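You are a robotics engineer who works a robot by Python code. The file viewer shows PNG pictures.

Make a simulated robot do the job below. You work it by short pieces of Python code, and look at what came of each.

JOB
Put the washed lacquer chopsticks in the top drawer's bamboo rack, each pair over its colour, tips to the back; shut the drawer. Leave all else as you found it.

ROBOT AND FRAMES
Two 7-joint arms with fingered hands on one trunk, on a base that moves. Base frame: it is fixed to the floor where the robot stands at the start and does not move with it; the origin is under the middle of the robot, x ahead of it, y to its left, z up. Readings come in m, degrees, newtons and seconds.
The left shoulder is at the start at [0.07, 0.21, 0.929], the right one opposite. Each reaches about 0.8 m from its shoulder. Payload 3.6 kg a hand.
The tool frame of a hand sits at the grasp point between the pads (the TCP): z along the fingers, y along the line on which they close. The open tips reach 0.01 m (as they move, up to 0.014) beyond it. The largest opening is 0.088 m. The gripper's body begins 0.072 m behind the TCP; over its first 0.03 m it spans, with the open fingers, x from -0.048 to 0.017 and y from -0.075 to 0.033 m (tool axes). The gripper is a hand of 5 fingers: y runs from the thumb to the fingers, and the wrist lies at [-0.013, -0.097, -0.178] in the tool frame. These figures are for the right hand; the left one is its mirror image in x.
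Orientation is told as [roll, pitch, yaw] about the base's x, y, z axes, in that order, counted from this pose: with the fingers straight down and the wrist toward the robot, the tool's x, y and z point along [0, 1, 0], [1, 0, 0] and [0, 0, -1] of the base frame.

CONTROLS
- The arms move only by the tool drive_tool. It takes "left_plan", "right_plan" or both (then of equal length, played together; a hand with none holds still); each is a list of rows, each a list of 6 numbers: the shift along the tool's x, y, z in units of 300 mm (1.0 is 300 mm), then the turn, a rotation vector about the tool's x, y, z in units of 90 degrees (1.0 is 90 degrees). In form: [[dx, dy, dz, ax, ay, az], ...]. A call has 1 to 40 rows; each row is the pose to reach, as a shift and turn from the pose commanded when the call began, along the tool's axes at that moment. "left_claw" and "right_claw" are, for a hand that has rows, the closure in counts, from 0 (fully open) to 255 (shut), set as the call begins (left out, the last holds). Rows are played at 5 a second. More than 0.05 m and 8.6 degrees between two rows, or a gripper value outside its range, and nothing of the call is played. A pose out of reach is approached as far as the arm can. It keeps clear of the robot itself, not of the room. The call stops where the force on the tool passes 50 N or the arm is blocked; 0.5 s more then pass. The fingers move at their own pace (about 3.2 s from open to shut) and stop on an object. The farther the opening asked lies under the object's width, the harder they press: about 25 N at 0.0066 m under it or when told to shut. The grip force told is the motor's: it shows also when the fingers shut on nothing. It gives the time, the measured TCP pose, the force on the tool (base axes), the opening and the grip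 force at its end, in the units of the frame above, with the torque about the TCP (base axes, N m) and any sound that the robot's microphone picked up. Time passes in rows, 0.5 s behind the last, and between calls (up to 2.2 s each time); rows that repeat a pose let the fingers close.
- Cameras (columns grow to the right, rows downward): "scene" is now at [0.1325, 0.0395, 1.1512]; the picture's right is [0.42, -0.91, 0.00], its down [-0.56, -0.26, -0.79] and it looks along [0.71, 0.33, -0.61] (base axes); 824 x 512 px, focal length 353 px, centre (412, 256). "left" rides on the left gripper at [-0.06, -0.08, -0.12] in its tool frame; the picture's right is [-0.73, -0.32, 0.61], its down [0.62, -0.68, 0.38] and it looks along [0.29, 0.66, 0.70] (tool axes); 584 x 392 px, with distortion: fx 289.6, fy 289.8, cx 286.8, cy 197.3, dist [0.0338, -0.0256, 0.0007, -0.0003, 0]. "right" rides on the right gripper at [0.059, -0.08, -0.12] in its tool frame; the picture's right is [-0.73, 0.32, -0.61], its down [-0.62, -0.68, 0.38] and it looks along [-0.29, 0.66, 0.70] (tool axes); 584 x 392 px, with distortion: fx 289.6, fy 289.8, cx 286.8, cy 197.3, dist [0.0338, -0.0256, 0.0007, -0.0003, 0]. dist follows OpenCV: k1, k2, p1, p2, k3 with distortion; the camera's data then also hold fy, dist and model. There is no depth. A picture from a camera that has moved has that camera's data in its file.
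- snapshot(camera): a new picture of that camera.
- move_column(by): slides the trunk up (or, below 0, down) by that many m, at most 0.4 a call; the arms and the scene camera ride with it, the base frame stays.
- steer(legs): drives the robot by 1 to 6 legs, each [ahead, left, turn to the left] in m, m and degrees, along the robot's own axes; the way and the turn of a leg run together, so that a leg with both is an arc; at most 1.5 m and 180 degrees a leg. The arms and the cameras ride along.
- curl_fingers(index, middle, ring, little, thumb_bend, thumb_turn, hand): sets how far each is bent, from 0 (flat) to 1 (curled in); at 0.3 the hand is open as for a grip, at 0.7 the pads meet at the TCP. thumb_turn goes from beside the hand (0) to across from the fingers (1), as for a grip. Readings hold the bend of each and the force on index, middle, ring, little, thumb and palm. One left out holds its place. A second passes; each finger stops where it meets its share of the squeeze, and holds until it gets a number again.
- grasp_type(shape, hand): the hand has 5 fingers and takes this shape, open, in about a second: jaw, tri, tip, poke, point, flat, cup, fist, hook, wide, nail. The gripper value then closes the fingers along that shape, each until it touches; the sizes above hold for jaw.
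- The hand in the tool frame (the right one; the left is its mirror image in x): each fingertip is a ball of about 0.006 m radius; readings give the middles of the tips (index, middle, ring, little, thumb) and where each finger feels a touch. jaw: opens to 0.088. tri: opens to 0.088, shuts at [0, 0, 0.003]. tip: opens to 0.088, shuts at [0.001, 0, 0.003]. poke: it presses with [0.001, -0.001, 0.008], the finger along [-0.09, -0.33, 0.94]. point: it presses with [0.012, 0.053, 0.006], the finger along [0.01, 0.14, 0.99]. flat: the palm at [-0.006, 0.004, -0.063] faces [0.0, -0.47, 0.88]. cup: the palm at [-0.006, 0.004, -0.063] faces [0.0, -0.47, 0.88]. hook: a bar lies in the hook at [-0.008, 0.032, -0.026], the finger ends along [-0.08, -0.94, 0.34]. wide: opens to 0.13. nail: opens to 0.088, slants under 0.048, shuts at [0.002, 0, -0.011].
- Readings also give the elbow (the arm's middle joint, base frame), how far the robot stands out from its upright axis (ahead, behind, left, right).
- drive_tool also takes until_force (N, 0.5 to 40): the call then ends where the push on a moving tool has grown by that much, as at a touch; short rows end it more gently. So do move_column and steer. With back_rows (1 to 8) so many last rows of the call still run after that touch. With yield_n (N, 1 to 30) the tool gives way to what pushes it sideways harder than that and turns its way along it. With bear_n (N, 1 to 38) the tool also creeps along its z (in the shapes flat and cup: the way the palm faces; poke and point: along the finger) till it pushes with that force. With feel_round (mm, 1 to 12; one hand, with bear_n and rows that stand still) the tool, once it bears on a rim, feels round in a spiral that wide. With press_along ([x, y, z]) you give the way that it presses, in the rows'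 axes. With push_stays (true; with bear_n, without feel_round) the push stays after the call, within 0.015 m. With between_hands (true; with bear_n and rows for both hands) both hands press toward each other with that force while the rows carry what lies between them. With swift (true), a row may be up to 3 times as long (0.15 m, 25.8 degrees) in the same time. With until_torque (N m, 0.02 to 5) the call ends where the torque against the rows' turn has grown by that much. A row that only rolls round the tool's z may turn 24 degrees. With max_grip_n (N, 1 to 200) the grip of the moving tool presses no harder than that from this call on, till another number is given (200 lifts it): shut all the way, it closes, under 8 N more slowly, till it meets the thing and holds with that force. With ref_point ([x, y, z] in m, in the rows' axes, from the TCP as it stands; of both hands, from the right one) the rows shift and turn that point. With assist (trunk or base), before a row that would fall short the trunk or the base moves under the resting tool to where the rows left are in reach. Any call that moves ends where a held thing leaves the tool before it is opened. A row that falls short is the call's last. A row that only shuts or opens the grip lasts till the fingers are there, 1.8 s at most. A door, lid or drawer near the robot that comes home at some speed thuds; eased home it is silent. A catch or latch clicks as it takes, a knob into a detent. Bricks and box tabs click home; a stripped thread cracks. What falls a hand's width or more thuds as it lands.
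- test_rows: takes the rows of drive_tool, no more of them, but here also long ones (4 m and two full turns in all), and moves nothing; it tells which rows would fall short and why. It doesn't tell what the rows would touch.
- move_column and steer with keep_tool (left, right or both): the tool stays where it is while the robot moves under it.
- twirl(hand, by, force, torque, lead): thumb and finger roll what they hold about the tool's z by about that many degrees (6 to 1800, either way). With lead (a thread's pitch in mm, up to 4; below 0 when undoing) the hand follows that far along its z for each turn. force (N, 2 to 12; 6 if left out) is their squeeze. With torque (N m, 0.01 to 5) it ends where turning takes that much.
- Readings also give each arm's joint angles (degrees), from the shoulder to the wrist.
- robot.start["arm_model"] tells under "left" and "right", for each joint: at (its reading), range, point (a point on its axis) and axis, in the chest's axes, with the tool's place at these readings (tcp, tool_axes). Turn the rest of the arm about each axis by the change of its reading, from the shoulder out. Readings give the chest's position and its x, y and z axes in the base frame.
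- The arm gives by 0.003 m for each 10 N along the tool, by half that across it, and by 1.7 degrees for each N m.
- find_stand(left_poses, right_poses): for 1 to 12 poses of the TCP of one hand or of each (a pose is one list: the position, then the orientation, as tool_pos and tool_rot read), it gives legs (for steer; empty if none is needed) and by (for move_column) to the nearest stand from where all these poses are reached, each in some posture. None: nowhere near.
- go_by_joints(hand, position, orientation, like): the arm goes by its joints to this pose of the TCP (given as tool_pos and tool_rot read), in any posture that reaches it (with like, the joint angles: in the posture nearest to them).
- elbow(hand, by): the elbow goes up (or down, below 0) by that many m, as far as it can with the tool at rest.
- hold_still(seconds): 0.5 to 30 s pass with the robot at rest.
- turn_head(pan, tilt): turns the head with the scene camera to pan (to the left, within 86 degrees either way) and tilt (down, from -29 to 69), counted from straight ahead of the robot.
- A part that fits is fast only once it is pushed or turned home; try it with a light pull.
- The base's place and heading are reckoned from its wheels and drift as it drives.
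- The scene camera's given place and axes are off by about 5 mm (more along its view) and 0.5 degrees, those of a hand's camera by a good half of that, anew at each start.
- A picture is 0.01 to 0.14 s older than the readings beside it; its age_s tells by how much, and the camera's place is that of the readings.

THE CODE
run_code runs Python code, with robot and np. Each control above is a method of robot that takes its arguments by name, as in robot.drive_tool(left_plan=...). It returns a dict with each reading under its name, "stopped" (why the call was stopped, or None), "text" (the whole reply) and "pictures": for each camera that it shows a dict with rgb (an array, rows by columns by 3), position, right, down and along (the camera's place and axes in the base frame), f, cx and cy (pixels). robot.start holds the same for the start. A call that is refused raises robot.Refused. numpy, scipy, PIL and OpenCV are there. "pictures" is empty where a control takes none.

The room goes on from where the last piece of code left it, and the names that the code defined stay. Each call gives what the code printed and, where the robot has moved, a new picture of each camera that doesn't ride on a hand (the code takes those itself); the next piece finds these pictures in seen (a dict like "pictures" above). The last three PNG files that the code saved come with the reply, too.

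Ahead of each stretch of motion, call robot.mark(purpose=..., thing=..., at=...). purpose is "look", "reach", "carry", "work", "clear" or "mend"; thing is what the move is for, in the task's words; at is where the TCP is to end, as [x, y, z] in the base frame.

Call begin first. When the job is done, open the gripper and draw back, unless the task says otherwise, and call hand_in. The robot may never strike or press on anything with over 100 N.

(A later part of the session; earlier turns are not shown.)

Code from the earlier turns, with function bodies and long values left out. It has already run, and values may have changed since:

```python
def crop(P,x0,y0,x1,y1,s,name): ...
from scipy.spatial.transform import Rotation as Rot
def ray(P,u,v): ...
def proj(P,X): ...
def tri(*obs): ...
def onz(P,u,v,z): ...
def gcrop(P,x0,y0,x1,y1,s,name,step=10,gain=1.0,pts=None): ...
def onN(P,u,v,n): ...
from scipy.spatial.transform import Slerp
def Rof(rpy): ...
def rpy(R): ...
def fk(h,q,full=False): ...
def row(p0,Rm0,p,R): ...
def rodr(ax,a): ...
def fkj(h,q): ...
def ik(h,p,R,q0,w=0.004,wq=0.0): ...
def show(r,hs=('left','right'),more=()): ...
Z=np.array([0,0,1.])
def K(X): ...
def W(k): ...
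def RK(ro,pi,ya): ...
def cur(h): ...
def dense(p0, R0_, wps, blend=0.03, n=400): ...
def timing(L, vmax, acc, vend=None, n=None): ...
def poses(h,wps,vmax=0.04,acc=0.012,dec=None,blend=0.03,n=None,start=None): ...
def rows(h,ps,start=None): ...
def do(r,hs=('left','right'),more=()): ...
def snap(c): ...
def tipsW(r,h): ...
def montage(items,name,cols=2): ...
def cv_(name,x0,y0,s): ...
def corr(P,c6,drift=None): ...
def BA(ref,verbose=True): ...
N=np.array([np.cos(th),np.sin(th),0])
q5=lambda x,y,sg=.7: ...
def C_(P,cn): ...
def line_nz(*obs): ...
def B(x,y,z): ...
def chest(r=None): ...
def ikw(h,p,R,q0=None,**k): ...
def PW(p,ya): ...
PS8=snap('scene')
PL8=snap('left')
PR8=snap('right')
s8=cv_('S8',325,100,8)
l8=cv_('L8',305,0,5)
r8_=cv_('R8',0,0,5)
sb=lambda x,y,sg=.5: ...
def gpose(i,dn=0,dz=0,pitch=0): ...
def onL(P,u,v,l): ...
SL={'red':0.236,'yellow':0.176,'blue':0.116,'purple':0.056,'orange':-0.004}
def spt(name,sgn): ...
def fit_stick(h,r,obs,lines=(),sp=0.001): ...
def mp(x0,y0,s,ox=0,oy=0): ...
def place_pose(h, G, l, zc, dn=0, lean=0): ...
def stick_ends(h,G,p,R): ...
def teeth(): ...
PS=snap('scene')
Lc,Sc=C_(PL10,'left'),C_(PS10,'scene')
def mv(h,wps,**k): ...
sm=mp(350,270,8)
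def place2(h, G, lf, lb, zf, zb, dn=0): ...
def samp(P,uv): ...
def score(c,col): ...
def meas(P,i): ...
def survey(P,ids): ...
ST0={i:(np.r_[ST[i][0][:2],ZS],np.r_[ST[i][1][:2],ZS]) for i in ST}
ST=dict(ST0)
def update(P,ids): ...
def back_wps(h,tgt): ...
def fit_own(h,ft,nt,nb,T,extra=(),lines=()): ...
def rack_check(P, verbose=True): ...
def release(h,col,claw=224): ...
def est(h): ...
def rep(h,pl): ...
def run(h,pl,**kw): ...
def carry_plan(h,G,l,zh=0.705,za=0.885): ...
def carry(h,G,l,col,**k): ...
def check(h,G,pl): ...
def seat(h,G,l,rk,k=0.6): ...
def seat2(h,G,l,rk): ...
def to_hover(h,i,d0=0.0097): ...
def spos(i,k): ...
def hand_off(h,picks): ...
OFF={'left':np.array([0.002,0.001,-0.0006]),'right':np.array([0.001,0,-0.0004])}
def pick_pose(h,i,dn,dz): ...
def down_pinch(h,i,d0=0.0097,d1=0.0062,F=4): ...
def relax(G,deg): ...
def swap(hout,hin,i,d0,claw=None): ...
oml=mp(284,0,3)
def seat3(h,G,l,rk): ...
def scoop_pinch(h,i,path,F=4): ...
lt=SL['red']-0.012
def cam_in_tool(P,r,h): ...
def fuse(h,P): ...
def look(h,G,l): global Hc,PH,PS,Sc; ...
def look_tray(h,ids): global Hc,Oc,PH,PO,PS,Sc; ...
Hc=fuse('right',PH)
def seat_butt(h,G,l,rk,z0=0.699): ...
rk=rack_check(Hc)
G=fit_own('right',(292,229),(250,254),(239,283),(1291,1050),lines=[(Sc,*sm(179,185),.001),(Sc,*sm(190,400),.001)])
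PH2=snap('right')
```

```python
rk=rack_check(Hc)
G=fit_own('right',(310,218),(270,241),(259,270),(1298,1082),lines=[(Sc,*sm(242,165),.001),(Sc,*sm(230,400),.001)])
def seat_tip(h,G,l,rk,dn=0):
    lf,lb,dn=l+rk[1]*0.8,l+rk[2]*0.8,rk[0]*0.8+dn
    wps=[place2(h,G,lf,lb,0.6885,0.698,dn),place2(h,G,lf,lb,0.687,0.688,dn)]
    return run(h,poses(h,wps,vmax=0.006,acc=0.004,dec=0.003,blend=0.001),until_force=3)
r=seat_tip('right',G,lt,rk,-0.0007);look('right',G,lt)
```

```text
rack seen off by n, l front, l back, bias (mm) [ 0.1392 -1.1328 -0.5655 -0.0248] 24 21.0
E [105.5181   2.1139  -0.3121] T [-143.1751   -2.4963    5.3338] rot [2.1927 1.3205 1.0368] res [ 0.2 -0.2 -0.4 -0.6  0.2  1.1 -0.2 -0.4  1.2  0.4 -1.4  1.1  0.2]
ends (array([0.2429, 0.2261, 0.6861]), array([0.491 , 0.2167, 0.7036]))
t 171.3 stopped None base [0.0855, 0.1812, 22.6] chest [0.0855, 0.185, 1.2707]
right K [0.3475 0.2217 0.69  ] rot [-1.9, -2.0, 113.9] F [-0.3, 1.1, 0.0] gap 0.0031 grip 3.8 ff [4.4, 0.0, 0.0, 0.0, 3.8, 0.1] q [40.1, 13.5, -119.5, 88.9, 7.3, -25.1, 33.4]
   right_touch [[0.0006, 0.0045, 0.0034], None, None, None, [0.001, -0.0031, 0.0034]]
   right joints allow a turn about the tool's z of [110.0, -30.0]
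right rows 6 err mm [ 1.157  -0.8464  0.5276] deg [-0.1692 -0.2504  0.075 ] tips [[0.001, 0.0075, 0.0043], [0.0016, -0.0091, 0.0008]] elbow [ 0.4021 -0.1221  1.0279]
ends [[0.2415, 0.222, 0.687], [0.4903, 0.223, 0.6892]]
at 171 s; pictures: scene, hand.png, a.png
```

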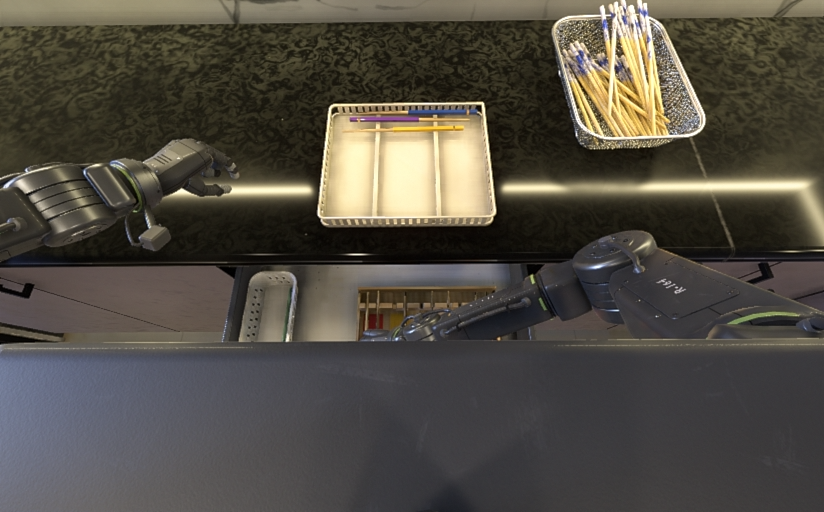

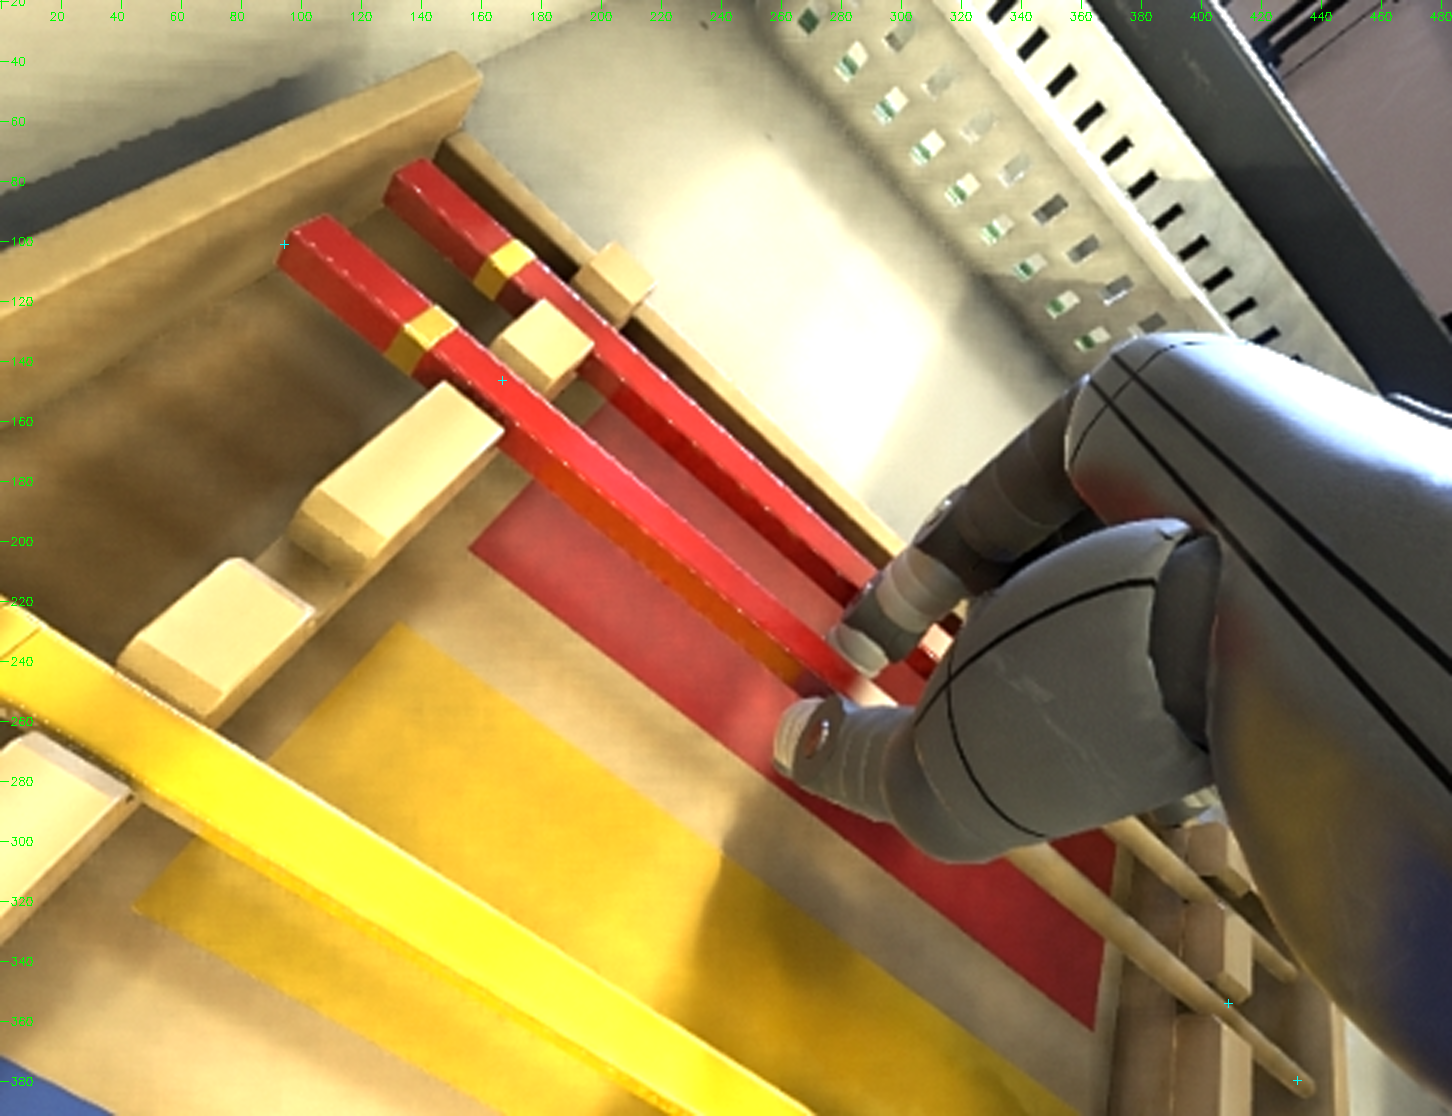

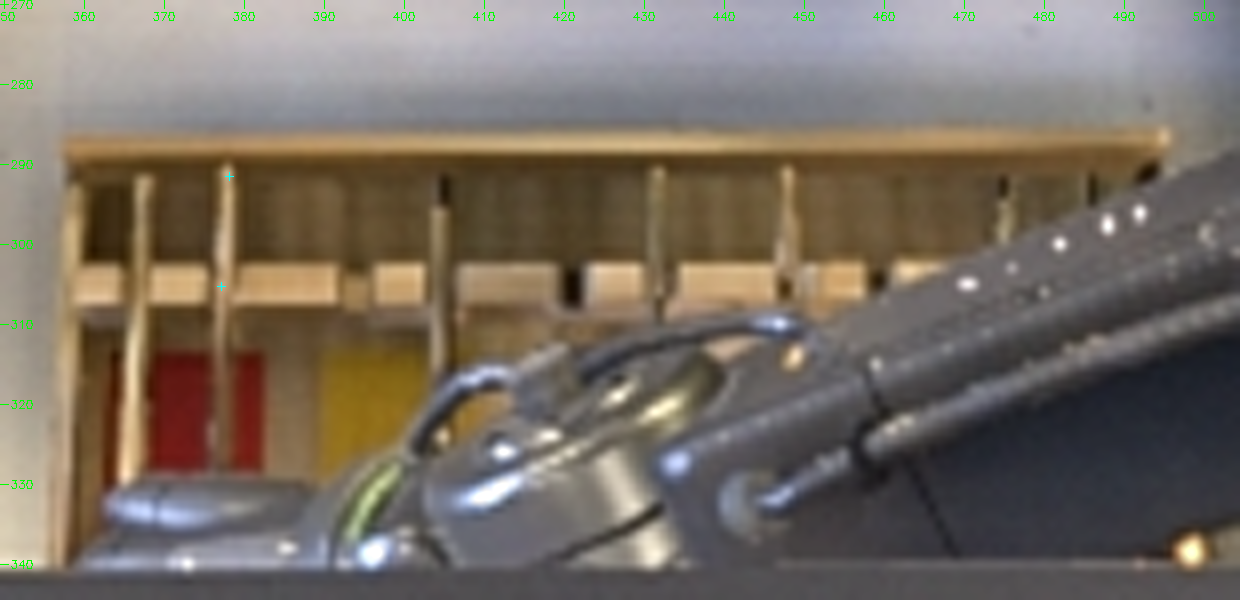

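```python
update(Sc,[7,8,9])
r,ok=release('right','red',226)
Hc=fuse('right',snap('right'));PH=Hc;gcrop(PH,0,20,484,392,3,'hand.png',step=20,gain=1.1);print(ok)
```

```text
7 yellow [0.7768 0.1438 0.8807] yaw 1.1 moved -0.3 0.1
8 purple [0.8022 0.172  0.8807] yaw -0.6 moved 0.2 -0.6
9 blue [0.8226 0.1122 0.8807] yaw -0.3 moved -0.1 0.5
t 172.8 stopped None base [0.0855, 0.1812, 22.6] chest [0.0856, 0.1848, 1.2707]
right K [0.3474 0.2213 0.6899] rot [-1.9, -2.0, 113.9] F [0.9, -0.1, 0.3] gap 0.0113 grip 0.1 ff [0.1, 0.0, 0.0, 0.0, 0.1, 0.0] q [40.2, 13.5, -119.5, 88.9, 7.4, -25.0, 33.4]
   left_mean force [-0.13, 0.09, -0.26]
   right_mean force [-0.04, 0.35, 0.16]
   right joints allow a turn about the tool's z of [110.0, -30.0]
tips [[0.0013, 0.0107, 0.0026], [0.0005, -0.0107, 0.0019]]
True
at 173 s; pictures: scene, rel.png, hand.png
```

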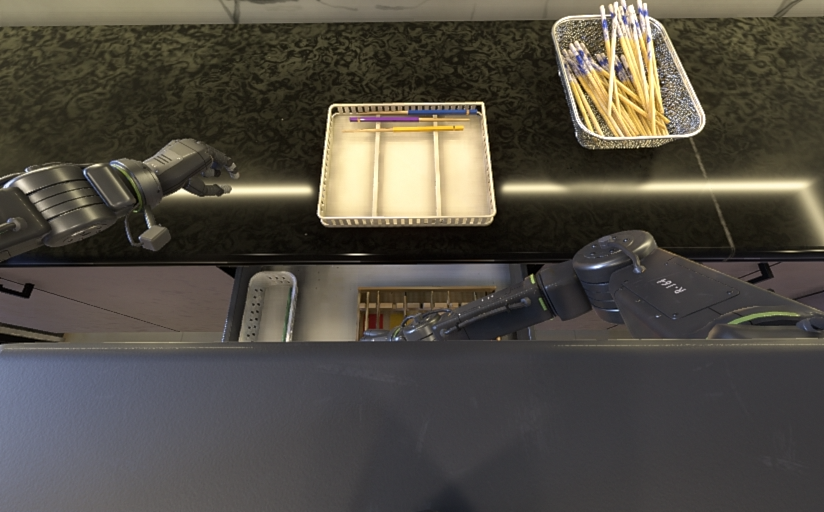

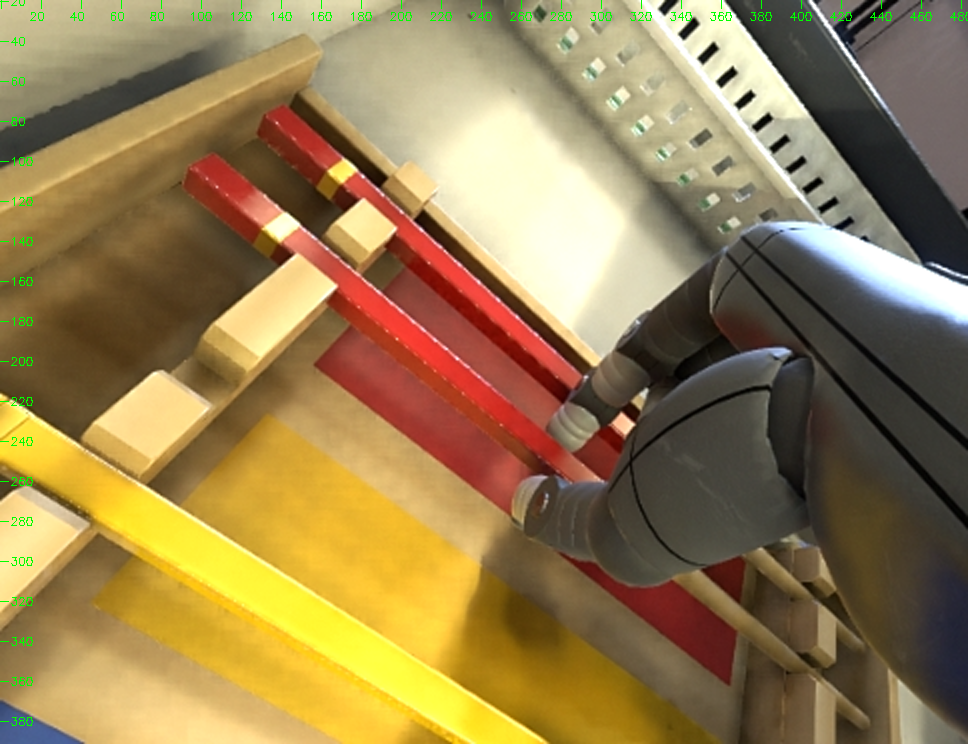

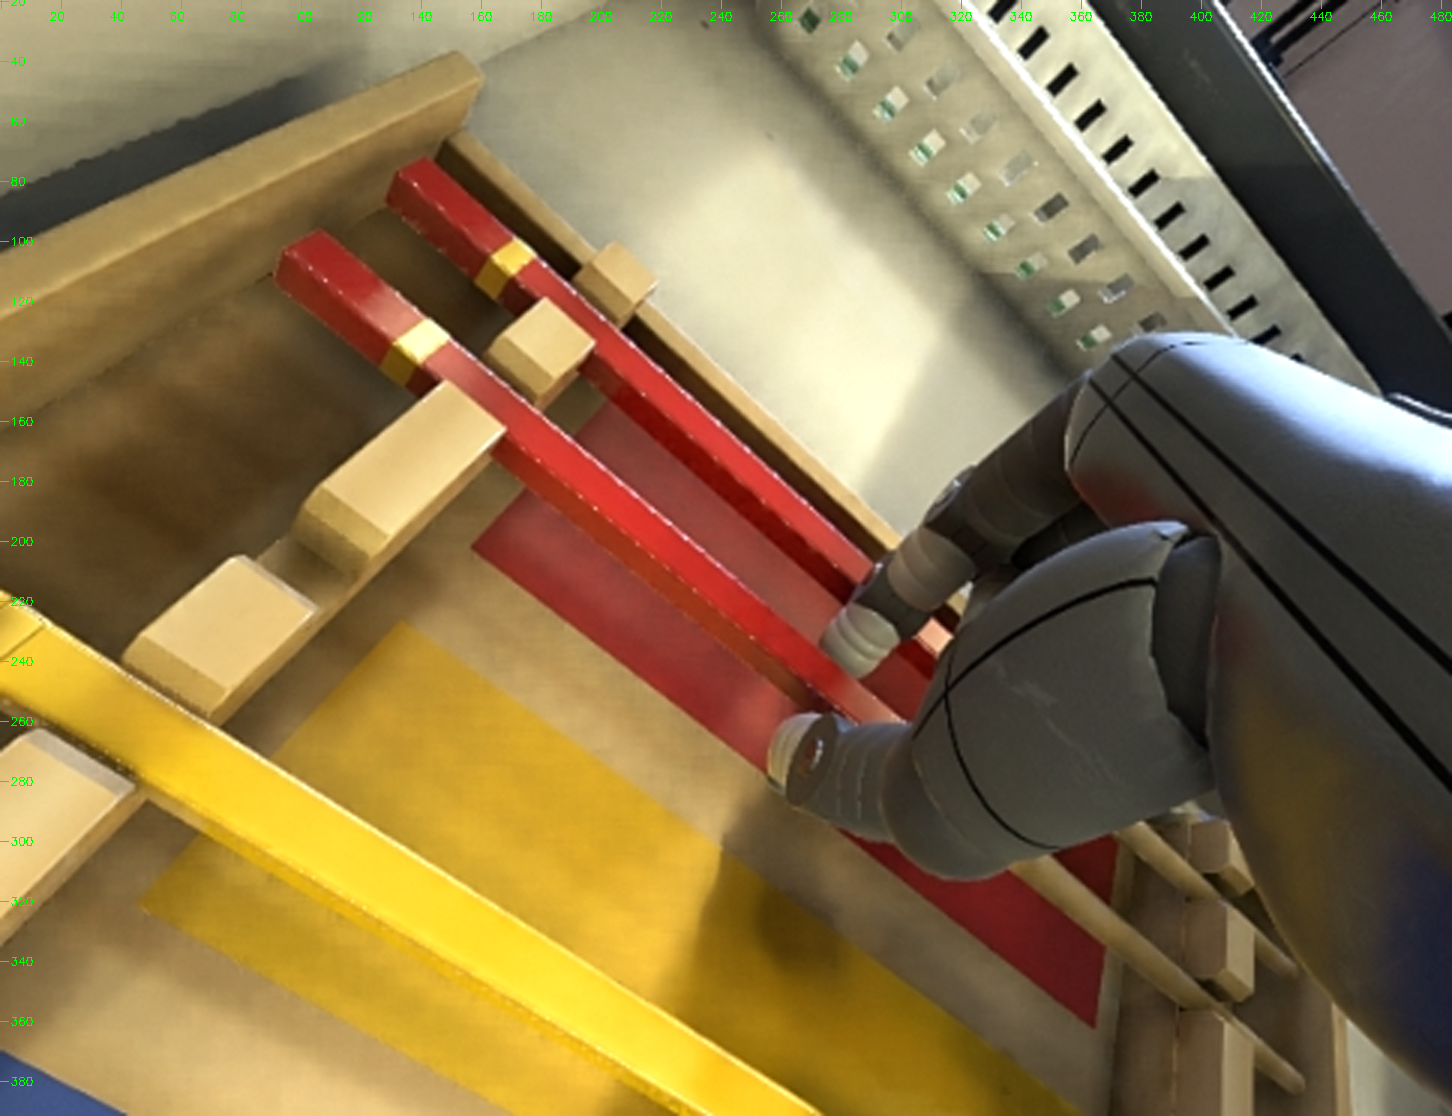

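```python
for i in (7,8,9): ST[i]=ST0[i]
r=to_hover('right',8,0.0102)
if r:
    look_tray('right',[7,8,9]);gcrop(PS,350,270,505,345,6,'a.png',gain=1.5)
```

```text
t 178.1 stopped None base [0.0855, 0.1812, 22.6] chest [0.0872, 0.1875, 1.2707]
right K [0.8018 0.1732 0.9058] rot [0.1, -4.0, 19.8] F [-0.2, -1.3, 0.4] gap 0.0112 grip 0.0 ff [0.0, 0.0, 0.1, 0.1, 0.1, 0.0] q [63.8, 0.9, -81.7, 53.6, 25.8, -60.8, 69.3]
   right joints allow a turn about the tool's z of [30.0, -50.0]
right rows 24 err mm [-1.1072  0.3028 -0.0452] deg [ 0.0996 -0.005   0.1618] tips [[0.0013, 0.0107, 0.0026], [0.0002, -0.0119, 0.0024]] elbow [ 0.4988 -0.049   1.1383]
at 178 s; pictures: scene, hand.png, other.png, a.png
```

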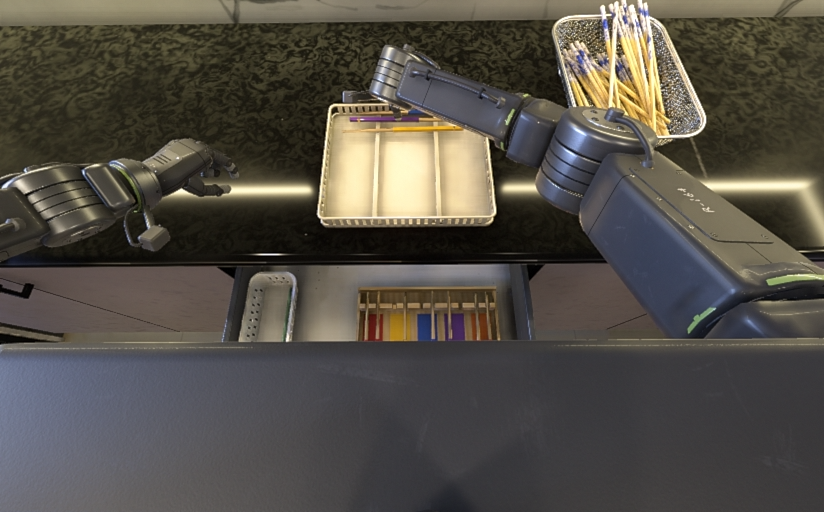

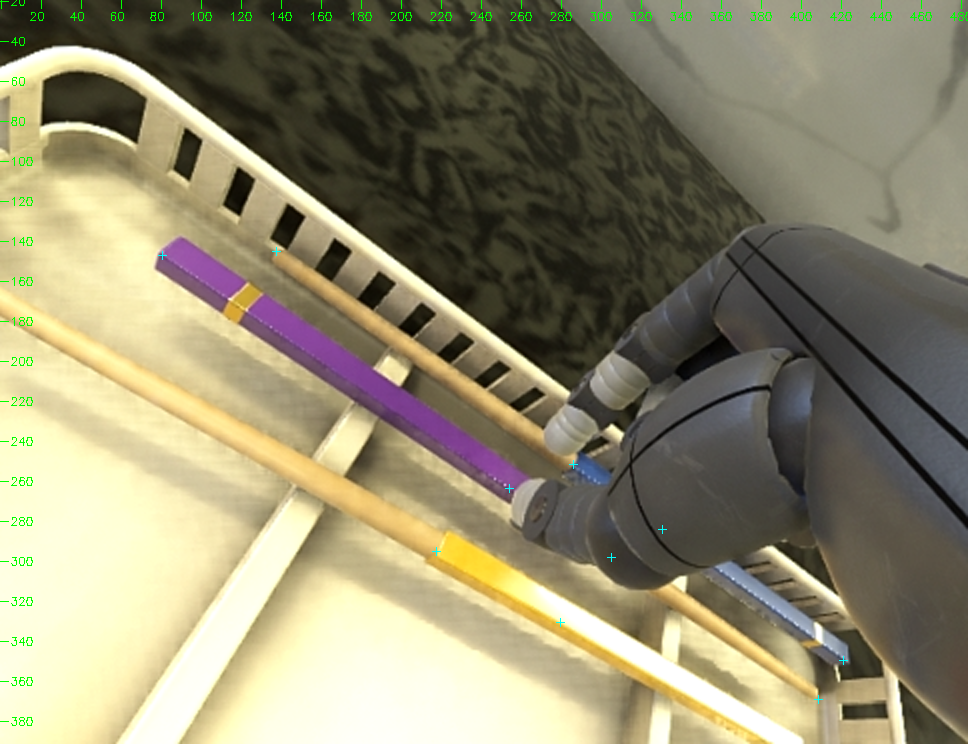

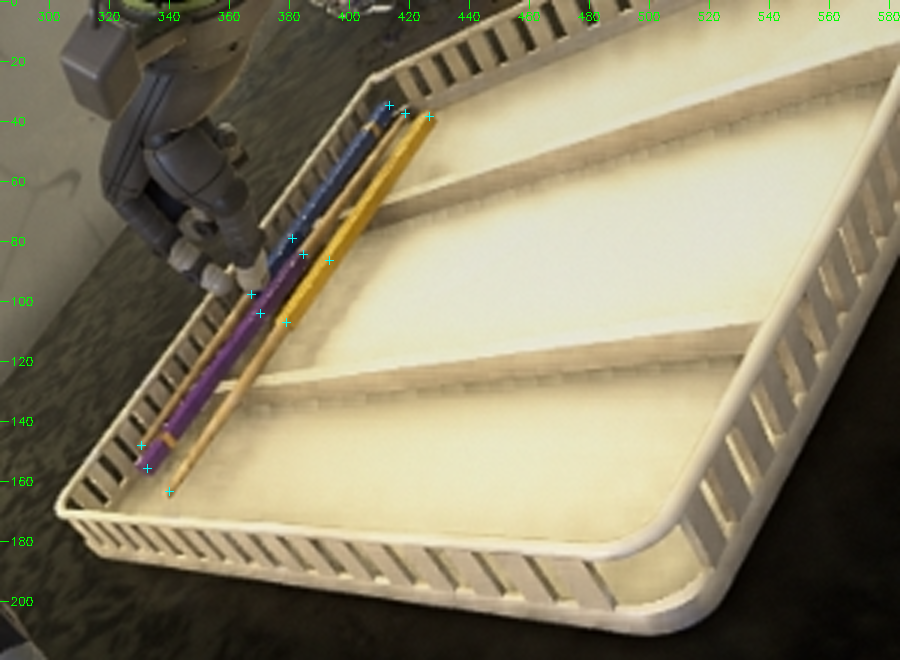

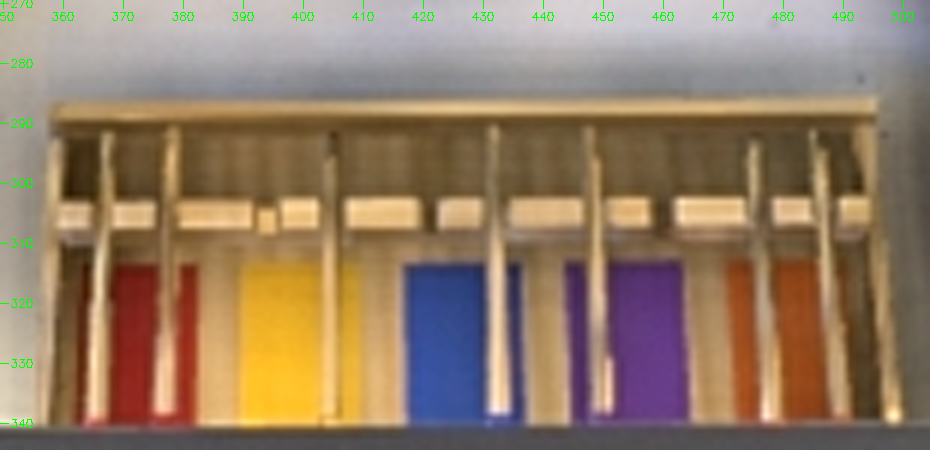

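```python
d=hand_off('right',[(8,'E',168,251),(8,'T',819,695),(7,'M',437,546),(9,'T',279,251),(9,'M',574,463),(9,'E',845,657)])
m2=mp(0,20,2);S8=C_(PS8,'scene');L8=C_(PL8,'left');R8=C_(PR8,'right');HR12=Hc
print('back rim',line_nz((S8,*s8(700,31)[1:3]),(L8,*l8(300,425)[1:3]),(R8,*r8_(1100,490)[1:3]),(Hc,*m2(350,238)),(Oc,*oml(130,413))))
for P,uv in ((S8,s8(700,31)[1:3]),(L8,l8(300,425)[1:3]),(R8,r8_(1100,490)[1:3]),(Hc,m2(350,238)),(Oc,oml(130,413))): print(K(onz(P,*uv,0.8945)))
print('front rim',line_nz((S8,*s8(700,937)[1:3]),(L8,*l8(1240,1040)[1:3]),(R8,*r8_(160,480)[1:3])))
OFF['right']=0.8*d
r,ok=scoop_pinch('right',8,[(0.0104,0.012),(0.0104,0.0048),(0.0088,0.0003)],F=4.5)
look_tray('right',[7,9]);gcrop(PH,0,20,484,392,3,'hand.png',step=20,gain=1.0)
```

```text
tray seen off by [ 1.3202 -0.0152 -0.0177] [-0.6  0.7 -0.2  0.3  0.6  0.6  0.4 -0.9  0.3 -0.8 -0.8 -0.1  0.4 -0.  -0. ]
back rim [0.8332 0.8921]
[0.8325 0.1427 0.8945]
[0.8264 0.1383 0.8945]
[0.8311 0.1474 0.8945]
[0.8299 0.2472 0.8945]
[0.8272 0.2499 0.8945]
front rim [0.566  0.8955]
t 179.8 stopped None base [0.0855, 0.1812, 22.6] chest [0.0872, 0.1875, 1.2707]
right K [0.8018 0.1737 0.8843] rot [0.1, -4.0, 19.8] F [0.0, -0.7, 0.0] gap 0.0112 grip 0.1 ff [0.0, 0.0, 0.1, 0.0, 0.1, 0.0] q [62.1, -1.1, -82.0, 48.7, 24.4, -57.3, 69.4]
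   right joints allow a turn about the tool's z of [30.0, -40.0]
right rows 6 err mm [0.434  1.1501 1.5021] deg [ 0.0996 -0.005   0.1618] tips [[0.0013, 0.0107, 0.0026], [0.0002, -0.0119, 0.0024]] elbow [ 0.4906 -0.0395  1.13  ]
tips [[0.8127, 0.1745, 0.8825], [0.7901, 0.1745, 0.8811]]
t 181.2 stopped None base [0.0855, 0.1812, 22.6] chest [0.0871, 0.1875, 1.2707]
right K [0.8017 0.1736 0.8844] rot [0.1, -4.0, 19.8] F [0.2, 0.7, 0.4] gap 0.0031 grip 4.5 ff [4.3, 0.0, 0.1, 0.0, 4.2, 0.0] q [62.1, -1.1, -82.0, 48.8, 24.4, -57.3, 69.4]
   left_mean force [0.27, 0.08, -0.04]
   right_mean force [0.01, 0.03, 0.43]
   right_touch [[0.0007, 0.0038, 0.0023], None, None, None, [0.0015, -0.0052, 0.0034]]
   right joints allow a turn about the tool's z of [30.0, -40.0]
right_fingertips [[0.001, 0.0063, 0.004], [-0.0066, -0.0018, -0.0459], [-0.0209, -0.0056, -0.0512], [-0.029, -0.0072, -0.0555], [0.0006, -0.0102, 0.0022]]
at 181 s; pictures: scene, other.png, hand.png
```

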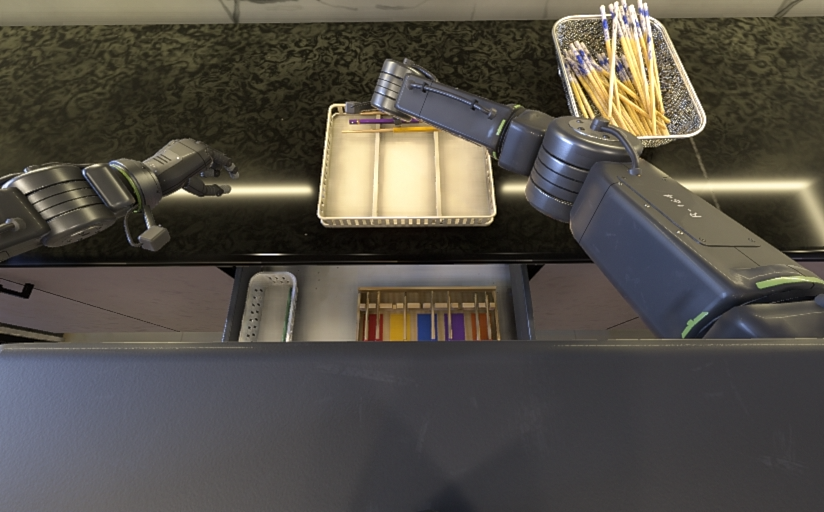

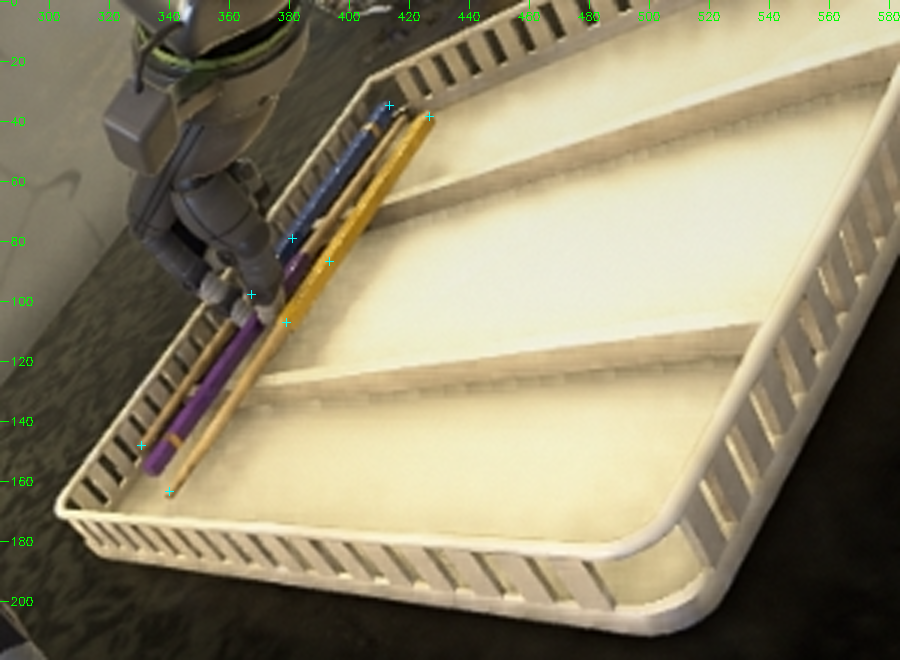

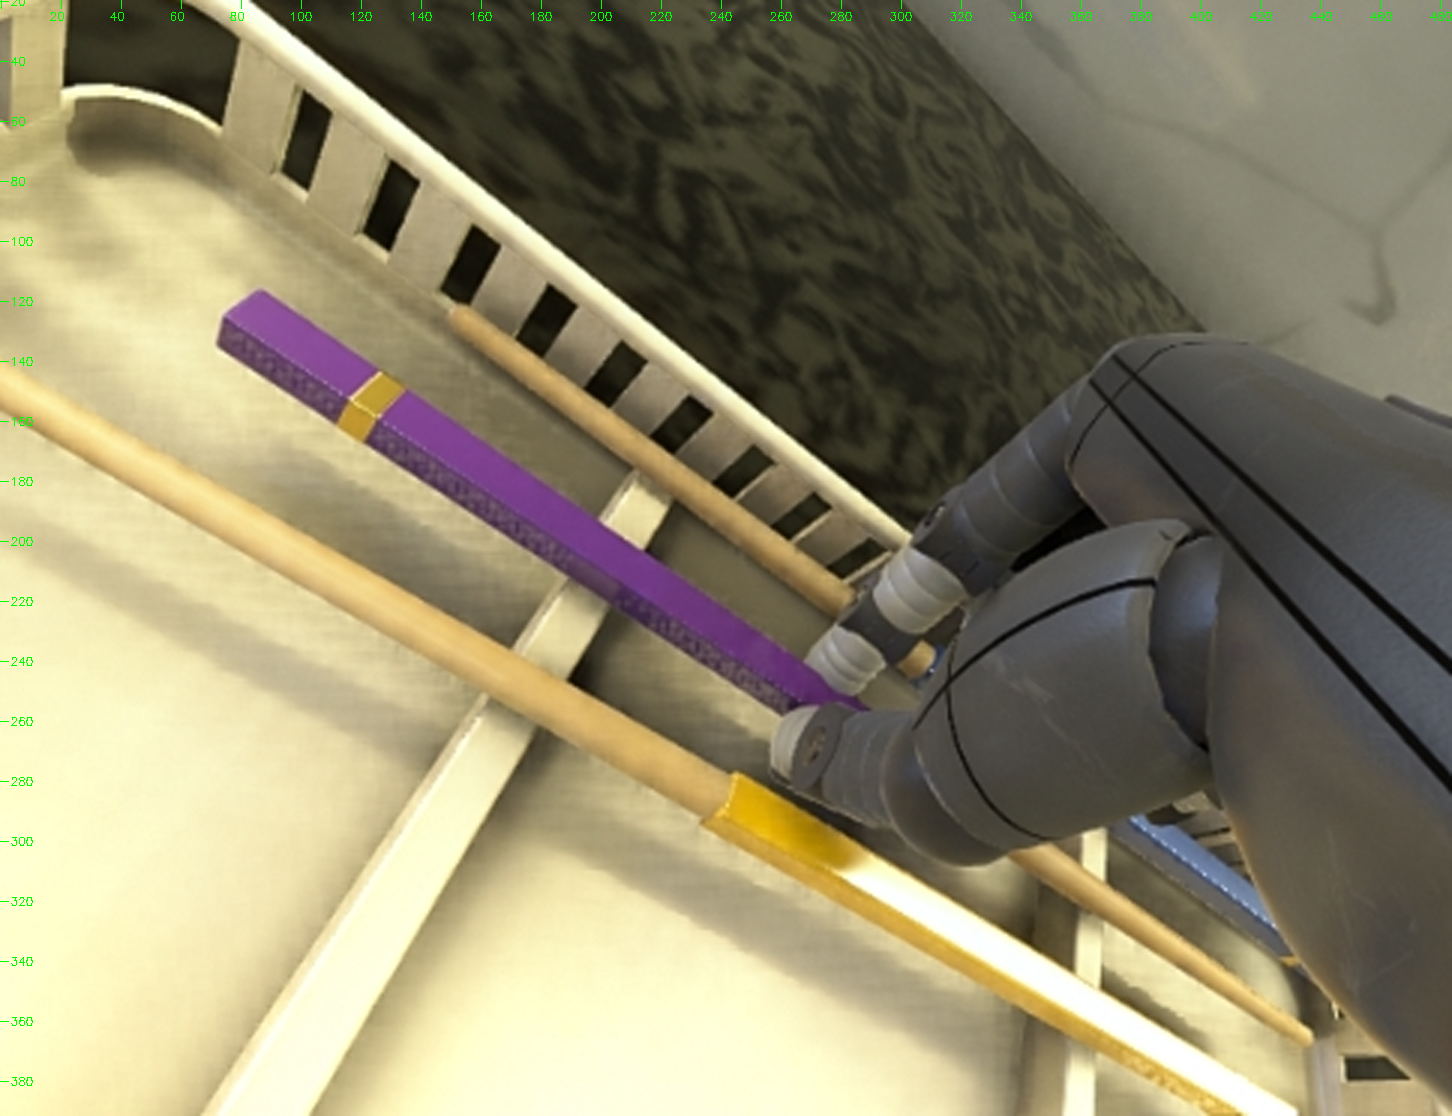

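```python
HR13=Hc
G=fit_own('right',(261,288),(221,316),(215,346),(1311,1039),[(Oc,'E',*oml(153,471),1)])
lt=SL['purple']-0.012
r=carry('right',relax(G,0.3),lt,'purple')
if r: rk=rack_check(Hc)
```

```text
E [102.5036  -9.0911   3.3925] T [-145.7491    7.4014    3.6366] rot [ 1.4048  0.0096 -3.8013] res [ 0.2 -0.8 -0.   0.1 -0.1  0.6  0.1 -0.1 -0.3  0.2  0.4 -0.4  0.1]
ends (array([0.7981, 0.2767, 0.8805]), array([0.8022, 0.0279, 0.8812]))
NOT RUN 27 right hand would fall short: row 18 (row 18: joint 4 at its end (1 is at the shoulder); short by 0.024 m and 4.0 degrees; another posture of the arm reaches the last pose; with assist the robot looks for a place from which the rows are in reach)
right fingertips at the last pose, as now bent (base frame): [[0.297, 0.18, 0.704], [0.308, 0.174, 0.754], [0.322, 0.174, 0.759], [0.331, 0.176, 0.764], [0.303, 0.165, 0.706]]
at 181 s; pictures: scene
```

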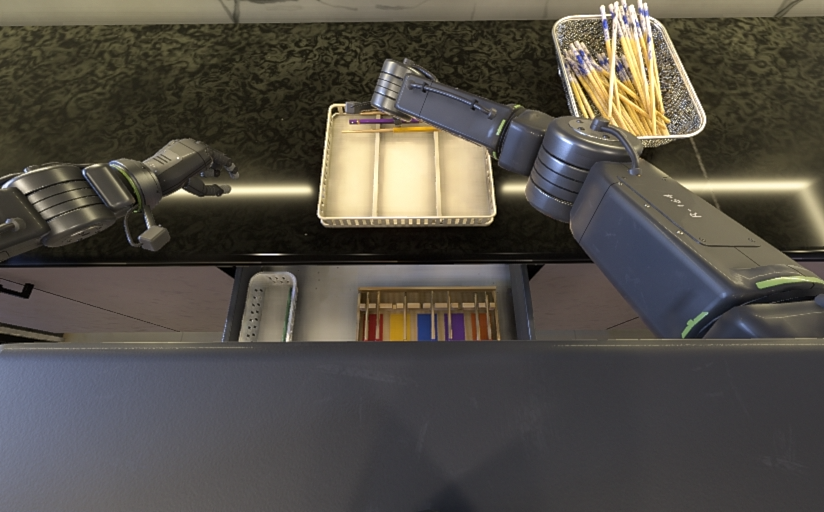

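```python
def carry_plan(h,G,l,zh=0.705,za=0.885,la=None):
    la=l if la is None else la
    p,Rc=cur(h);p=p+Z*0.040-N*0.003;a=place_pose(h,G,la,za,dn=-0.008);b=place_pose(h,G,l+(la-l)*0.45,0.80,dn=-0.005);b2=place_pose(h,G,l,0.73,dn=-0.001);c=place_pose(h,G,l,zh)
    sl=Slerp([0,1],Rot.from_matrix([Rc,a[1]]));k0=K(p);k1=K(a[0])
    f=(k0[0]-0.40)/(k0[0]-k1[0]);m=p+(a[0]-p)*f;m[2]=0.919
    return poses(h,[(p,Rc),(m,sl(f).as_matrix()),a,b,b2,c],vmax=0.036,acc=0.006,dec=0.005,blend=[0.012,0.025,0.025,0.025,0.02])
r=carry('right',relax(G,0.3),lt,'purple',la=0.125)
if r: rk=rack_check(Hc)
```

```text
t 187.8 stopped None base [0.0855, 0.1812, 22.6] chest [0.0869, 0.1848, 1.2709]
right K [0.3443 0.0464 0.7074] rot [0.0, -1.3, 108.8] F [0.4, -0.8, -1.2] gap 0.002 grip 4.6 ff [4.3, 0.0, 0.0, 0.0, 4.2, 0.1] q [38.3, 45.3, -115.8, 105.3, 3.7, -15.9, 25.2]
   right_touch [[0.0011, 0.0028, 0.0046], None, None, None, [-0.0001, -0.0036, 0.0035]]
   right joints allow a turn about the tool's z of [150.0, -30.0]
right rows 27 err mm [-0.0242  0.6755 -1.1481] deg [-0.1059 -0.0229 -0.2988] tips [[0.0006, 0.0071, 0.0035], [0.0001, -0.0091, 0.0034]] elbow [ 0.3555 -0.2738  1.0777]
ends [[0.2414, 0.045, 0.703], [0.4902, 0.0439, 0.7032]]
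rack seen off by n, l front, l back, bias (mm) [ 0.538  -1.7368 -0.6947  0.1744] 86 58.0
at 188 s; pictures: scene, hand.png, a.png
```

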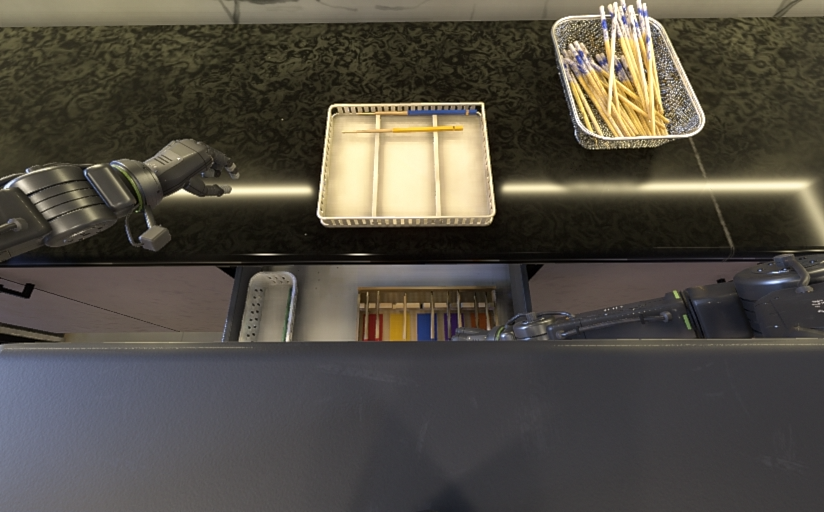

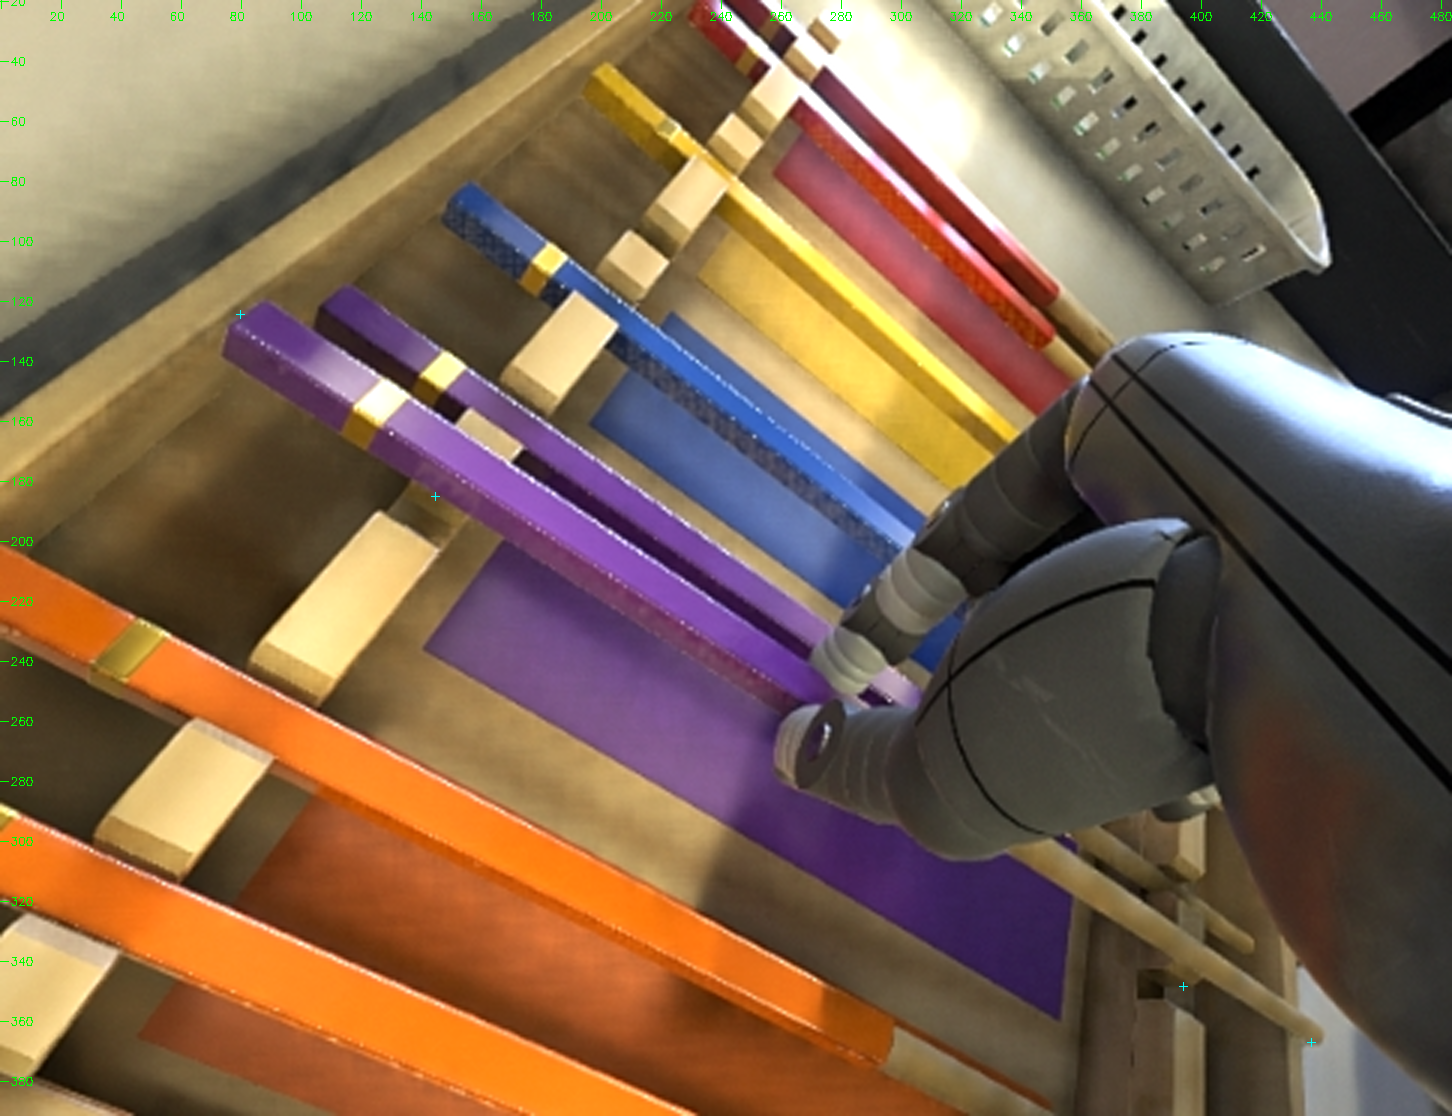

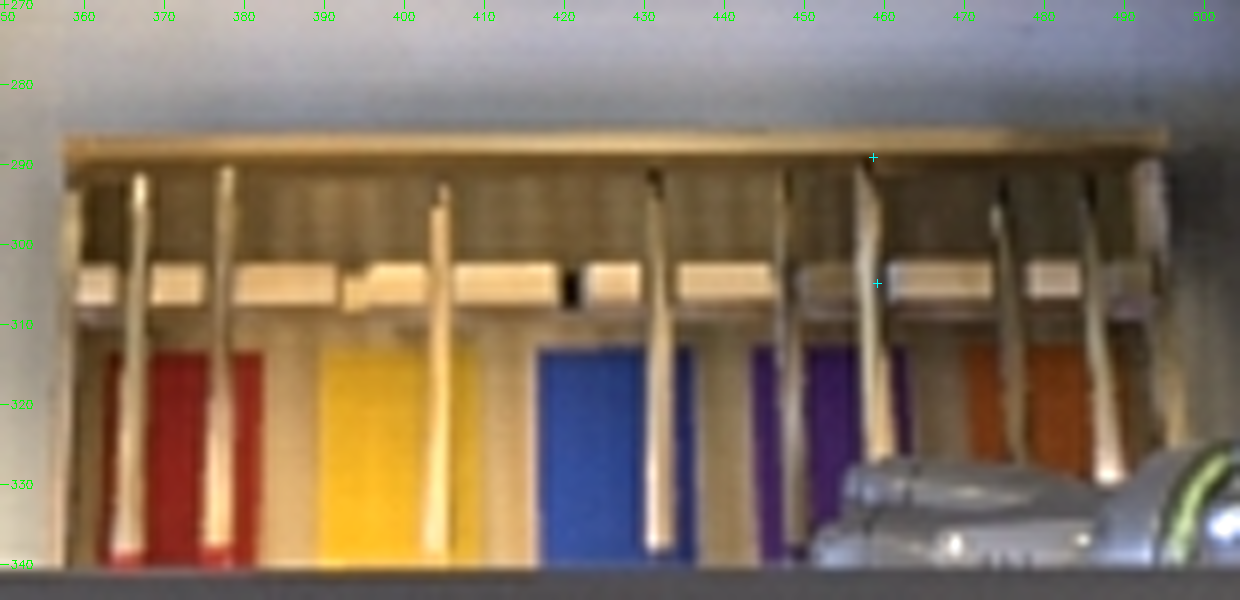

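```python
G=fit_own('right',(266,299),(227,325),(221,356),(1320,1036),lines=[(Sc,*sm(864,175),.001),(Sc,*sm(875,400),.001)])
print(G, lt, rk)
```

```text
E [101.9497  -8.4736   5.7868] T [-146.2201    8.7733    1.8226] rot [ 3.2207 -1.0252 -3.9484] res [ 0.2 -1.   0.2  0.3 -0.1  0.6  0.  -1.   1.   1.4  0.4 -0.7  0.3]
ends (array([0.242 , 0.0451, 0.7006]), array([0.4908, 0.0459, 0.705 ]))
(array([ 0.1019, -0.0085,  0.0058]), array([[ 0.9975,  0.0683, -0.0198],
       [-0.0693,  0.996 , -0.0555],
       [ 0.0159,  0.0568,  0.9983]])) 0.044 [ 0.0005 -0.0017 -0.0007  0.0002]
at 188 s; pictures: none, as the robot has not moved
```

```python
r=seat('right',G,lt,rk,k=0.8);look('right',G,lt)
```

```text
t 189.4 stopped None base [0.0855, 0.1812, 22.6] chest [0.087, 0.1849, 1.2709]
right K [0.3435 0.0432 0.6919] rot [0.5, -3.3, 108.9] F [0.3, -1.0, 0.2] gap 0.002 grip 4.3 ff [4.2, 0.1, 0.0, 0.0, 4.3, 0.0] q [35.4, 45.0, -113.9, 100.6, 2.2, -10.5, 25.2]
   right_touch [[0.0009, 0.003, 0.0046], None, None, None, [0.0002, -0.0044, 0.0027]]
   right joints allow a turn about the tool's z of [150.0, -30.0]
right rows 7 err mm [-0.6888 -0.3551  0.2919] deg [ 0.0746 -0.3297 -0.0149] tips [[0.0006, 0.0071, 0.0035], [0.0001, -0.0091, 0.0034]] elbow [ 0.3504 -0.272   1.0721]
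ends [[0.2406, 0.0418, 0.686], [0.4894, 0.043, 0.6888]]
at 189 s; pictures: scene, hand.png, a.png
```

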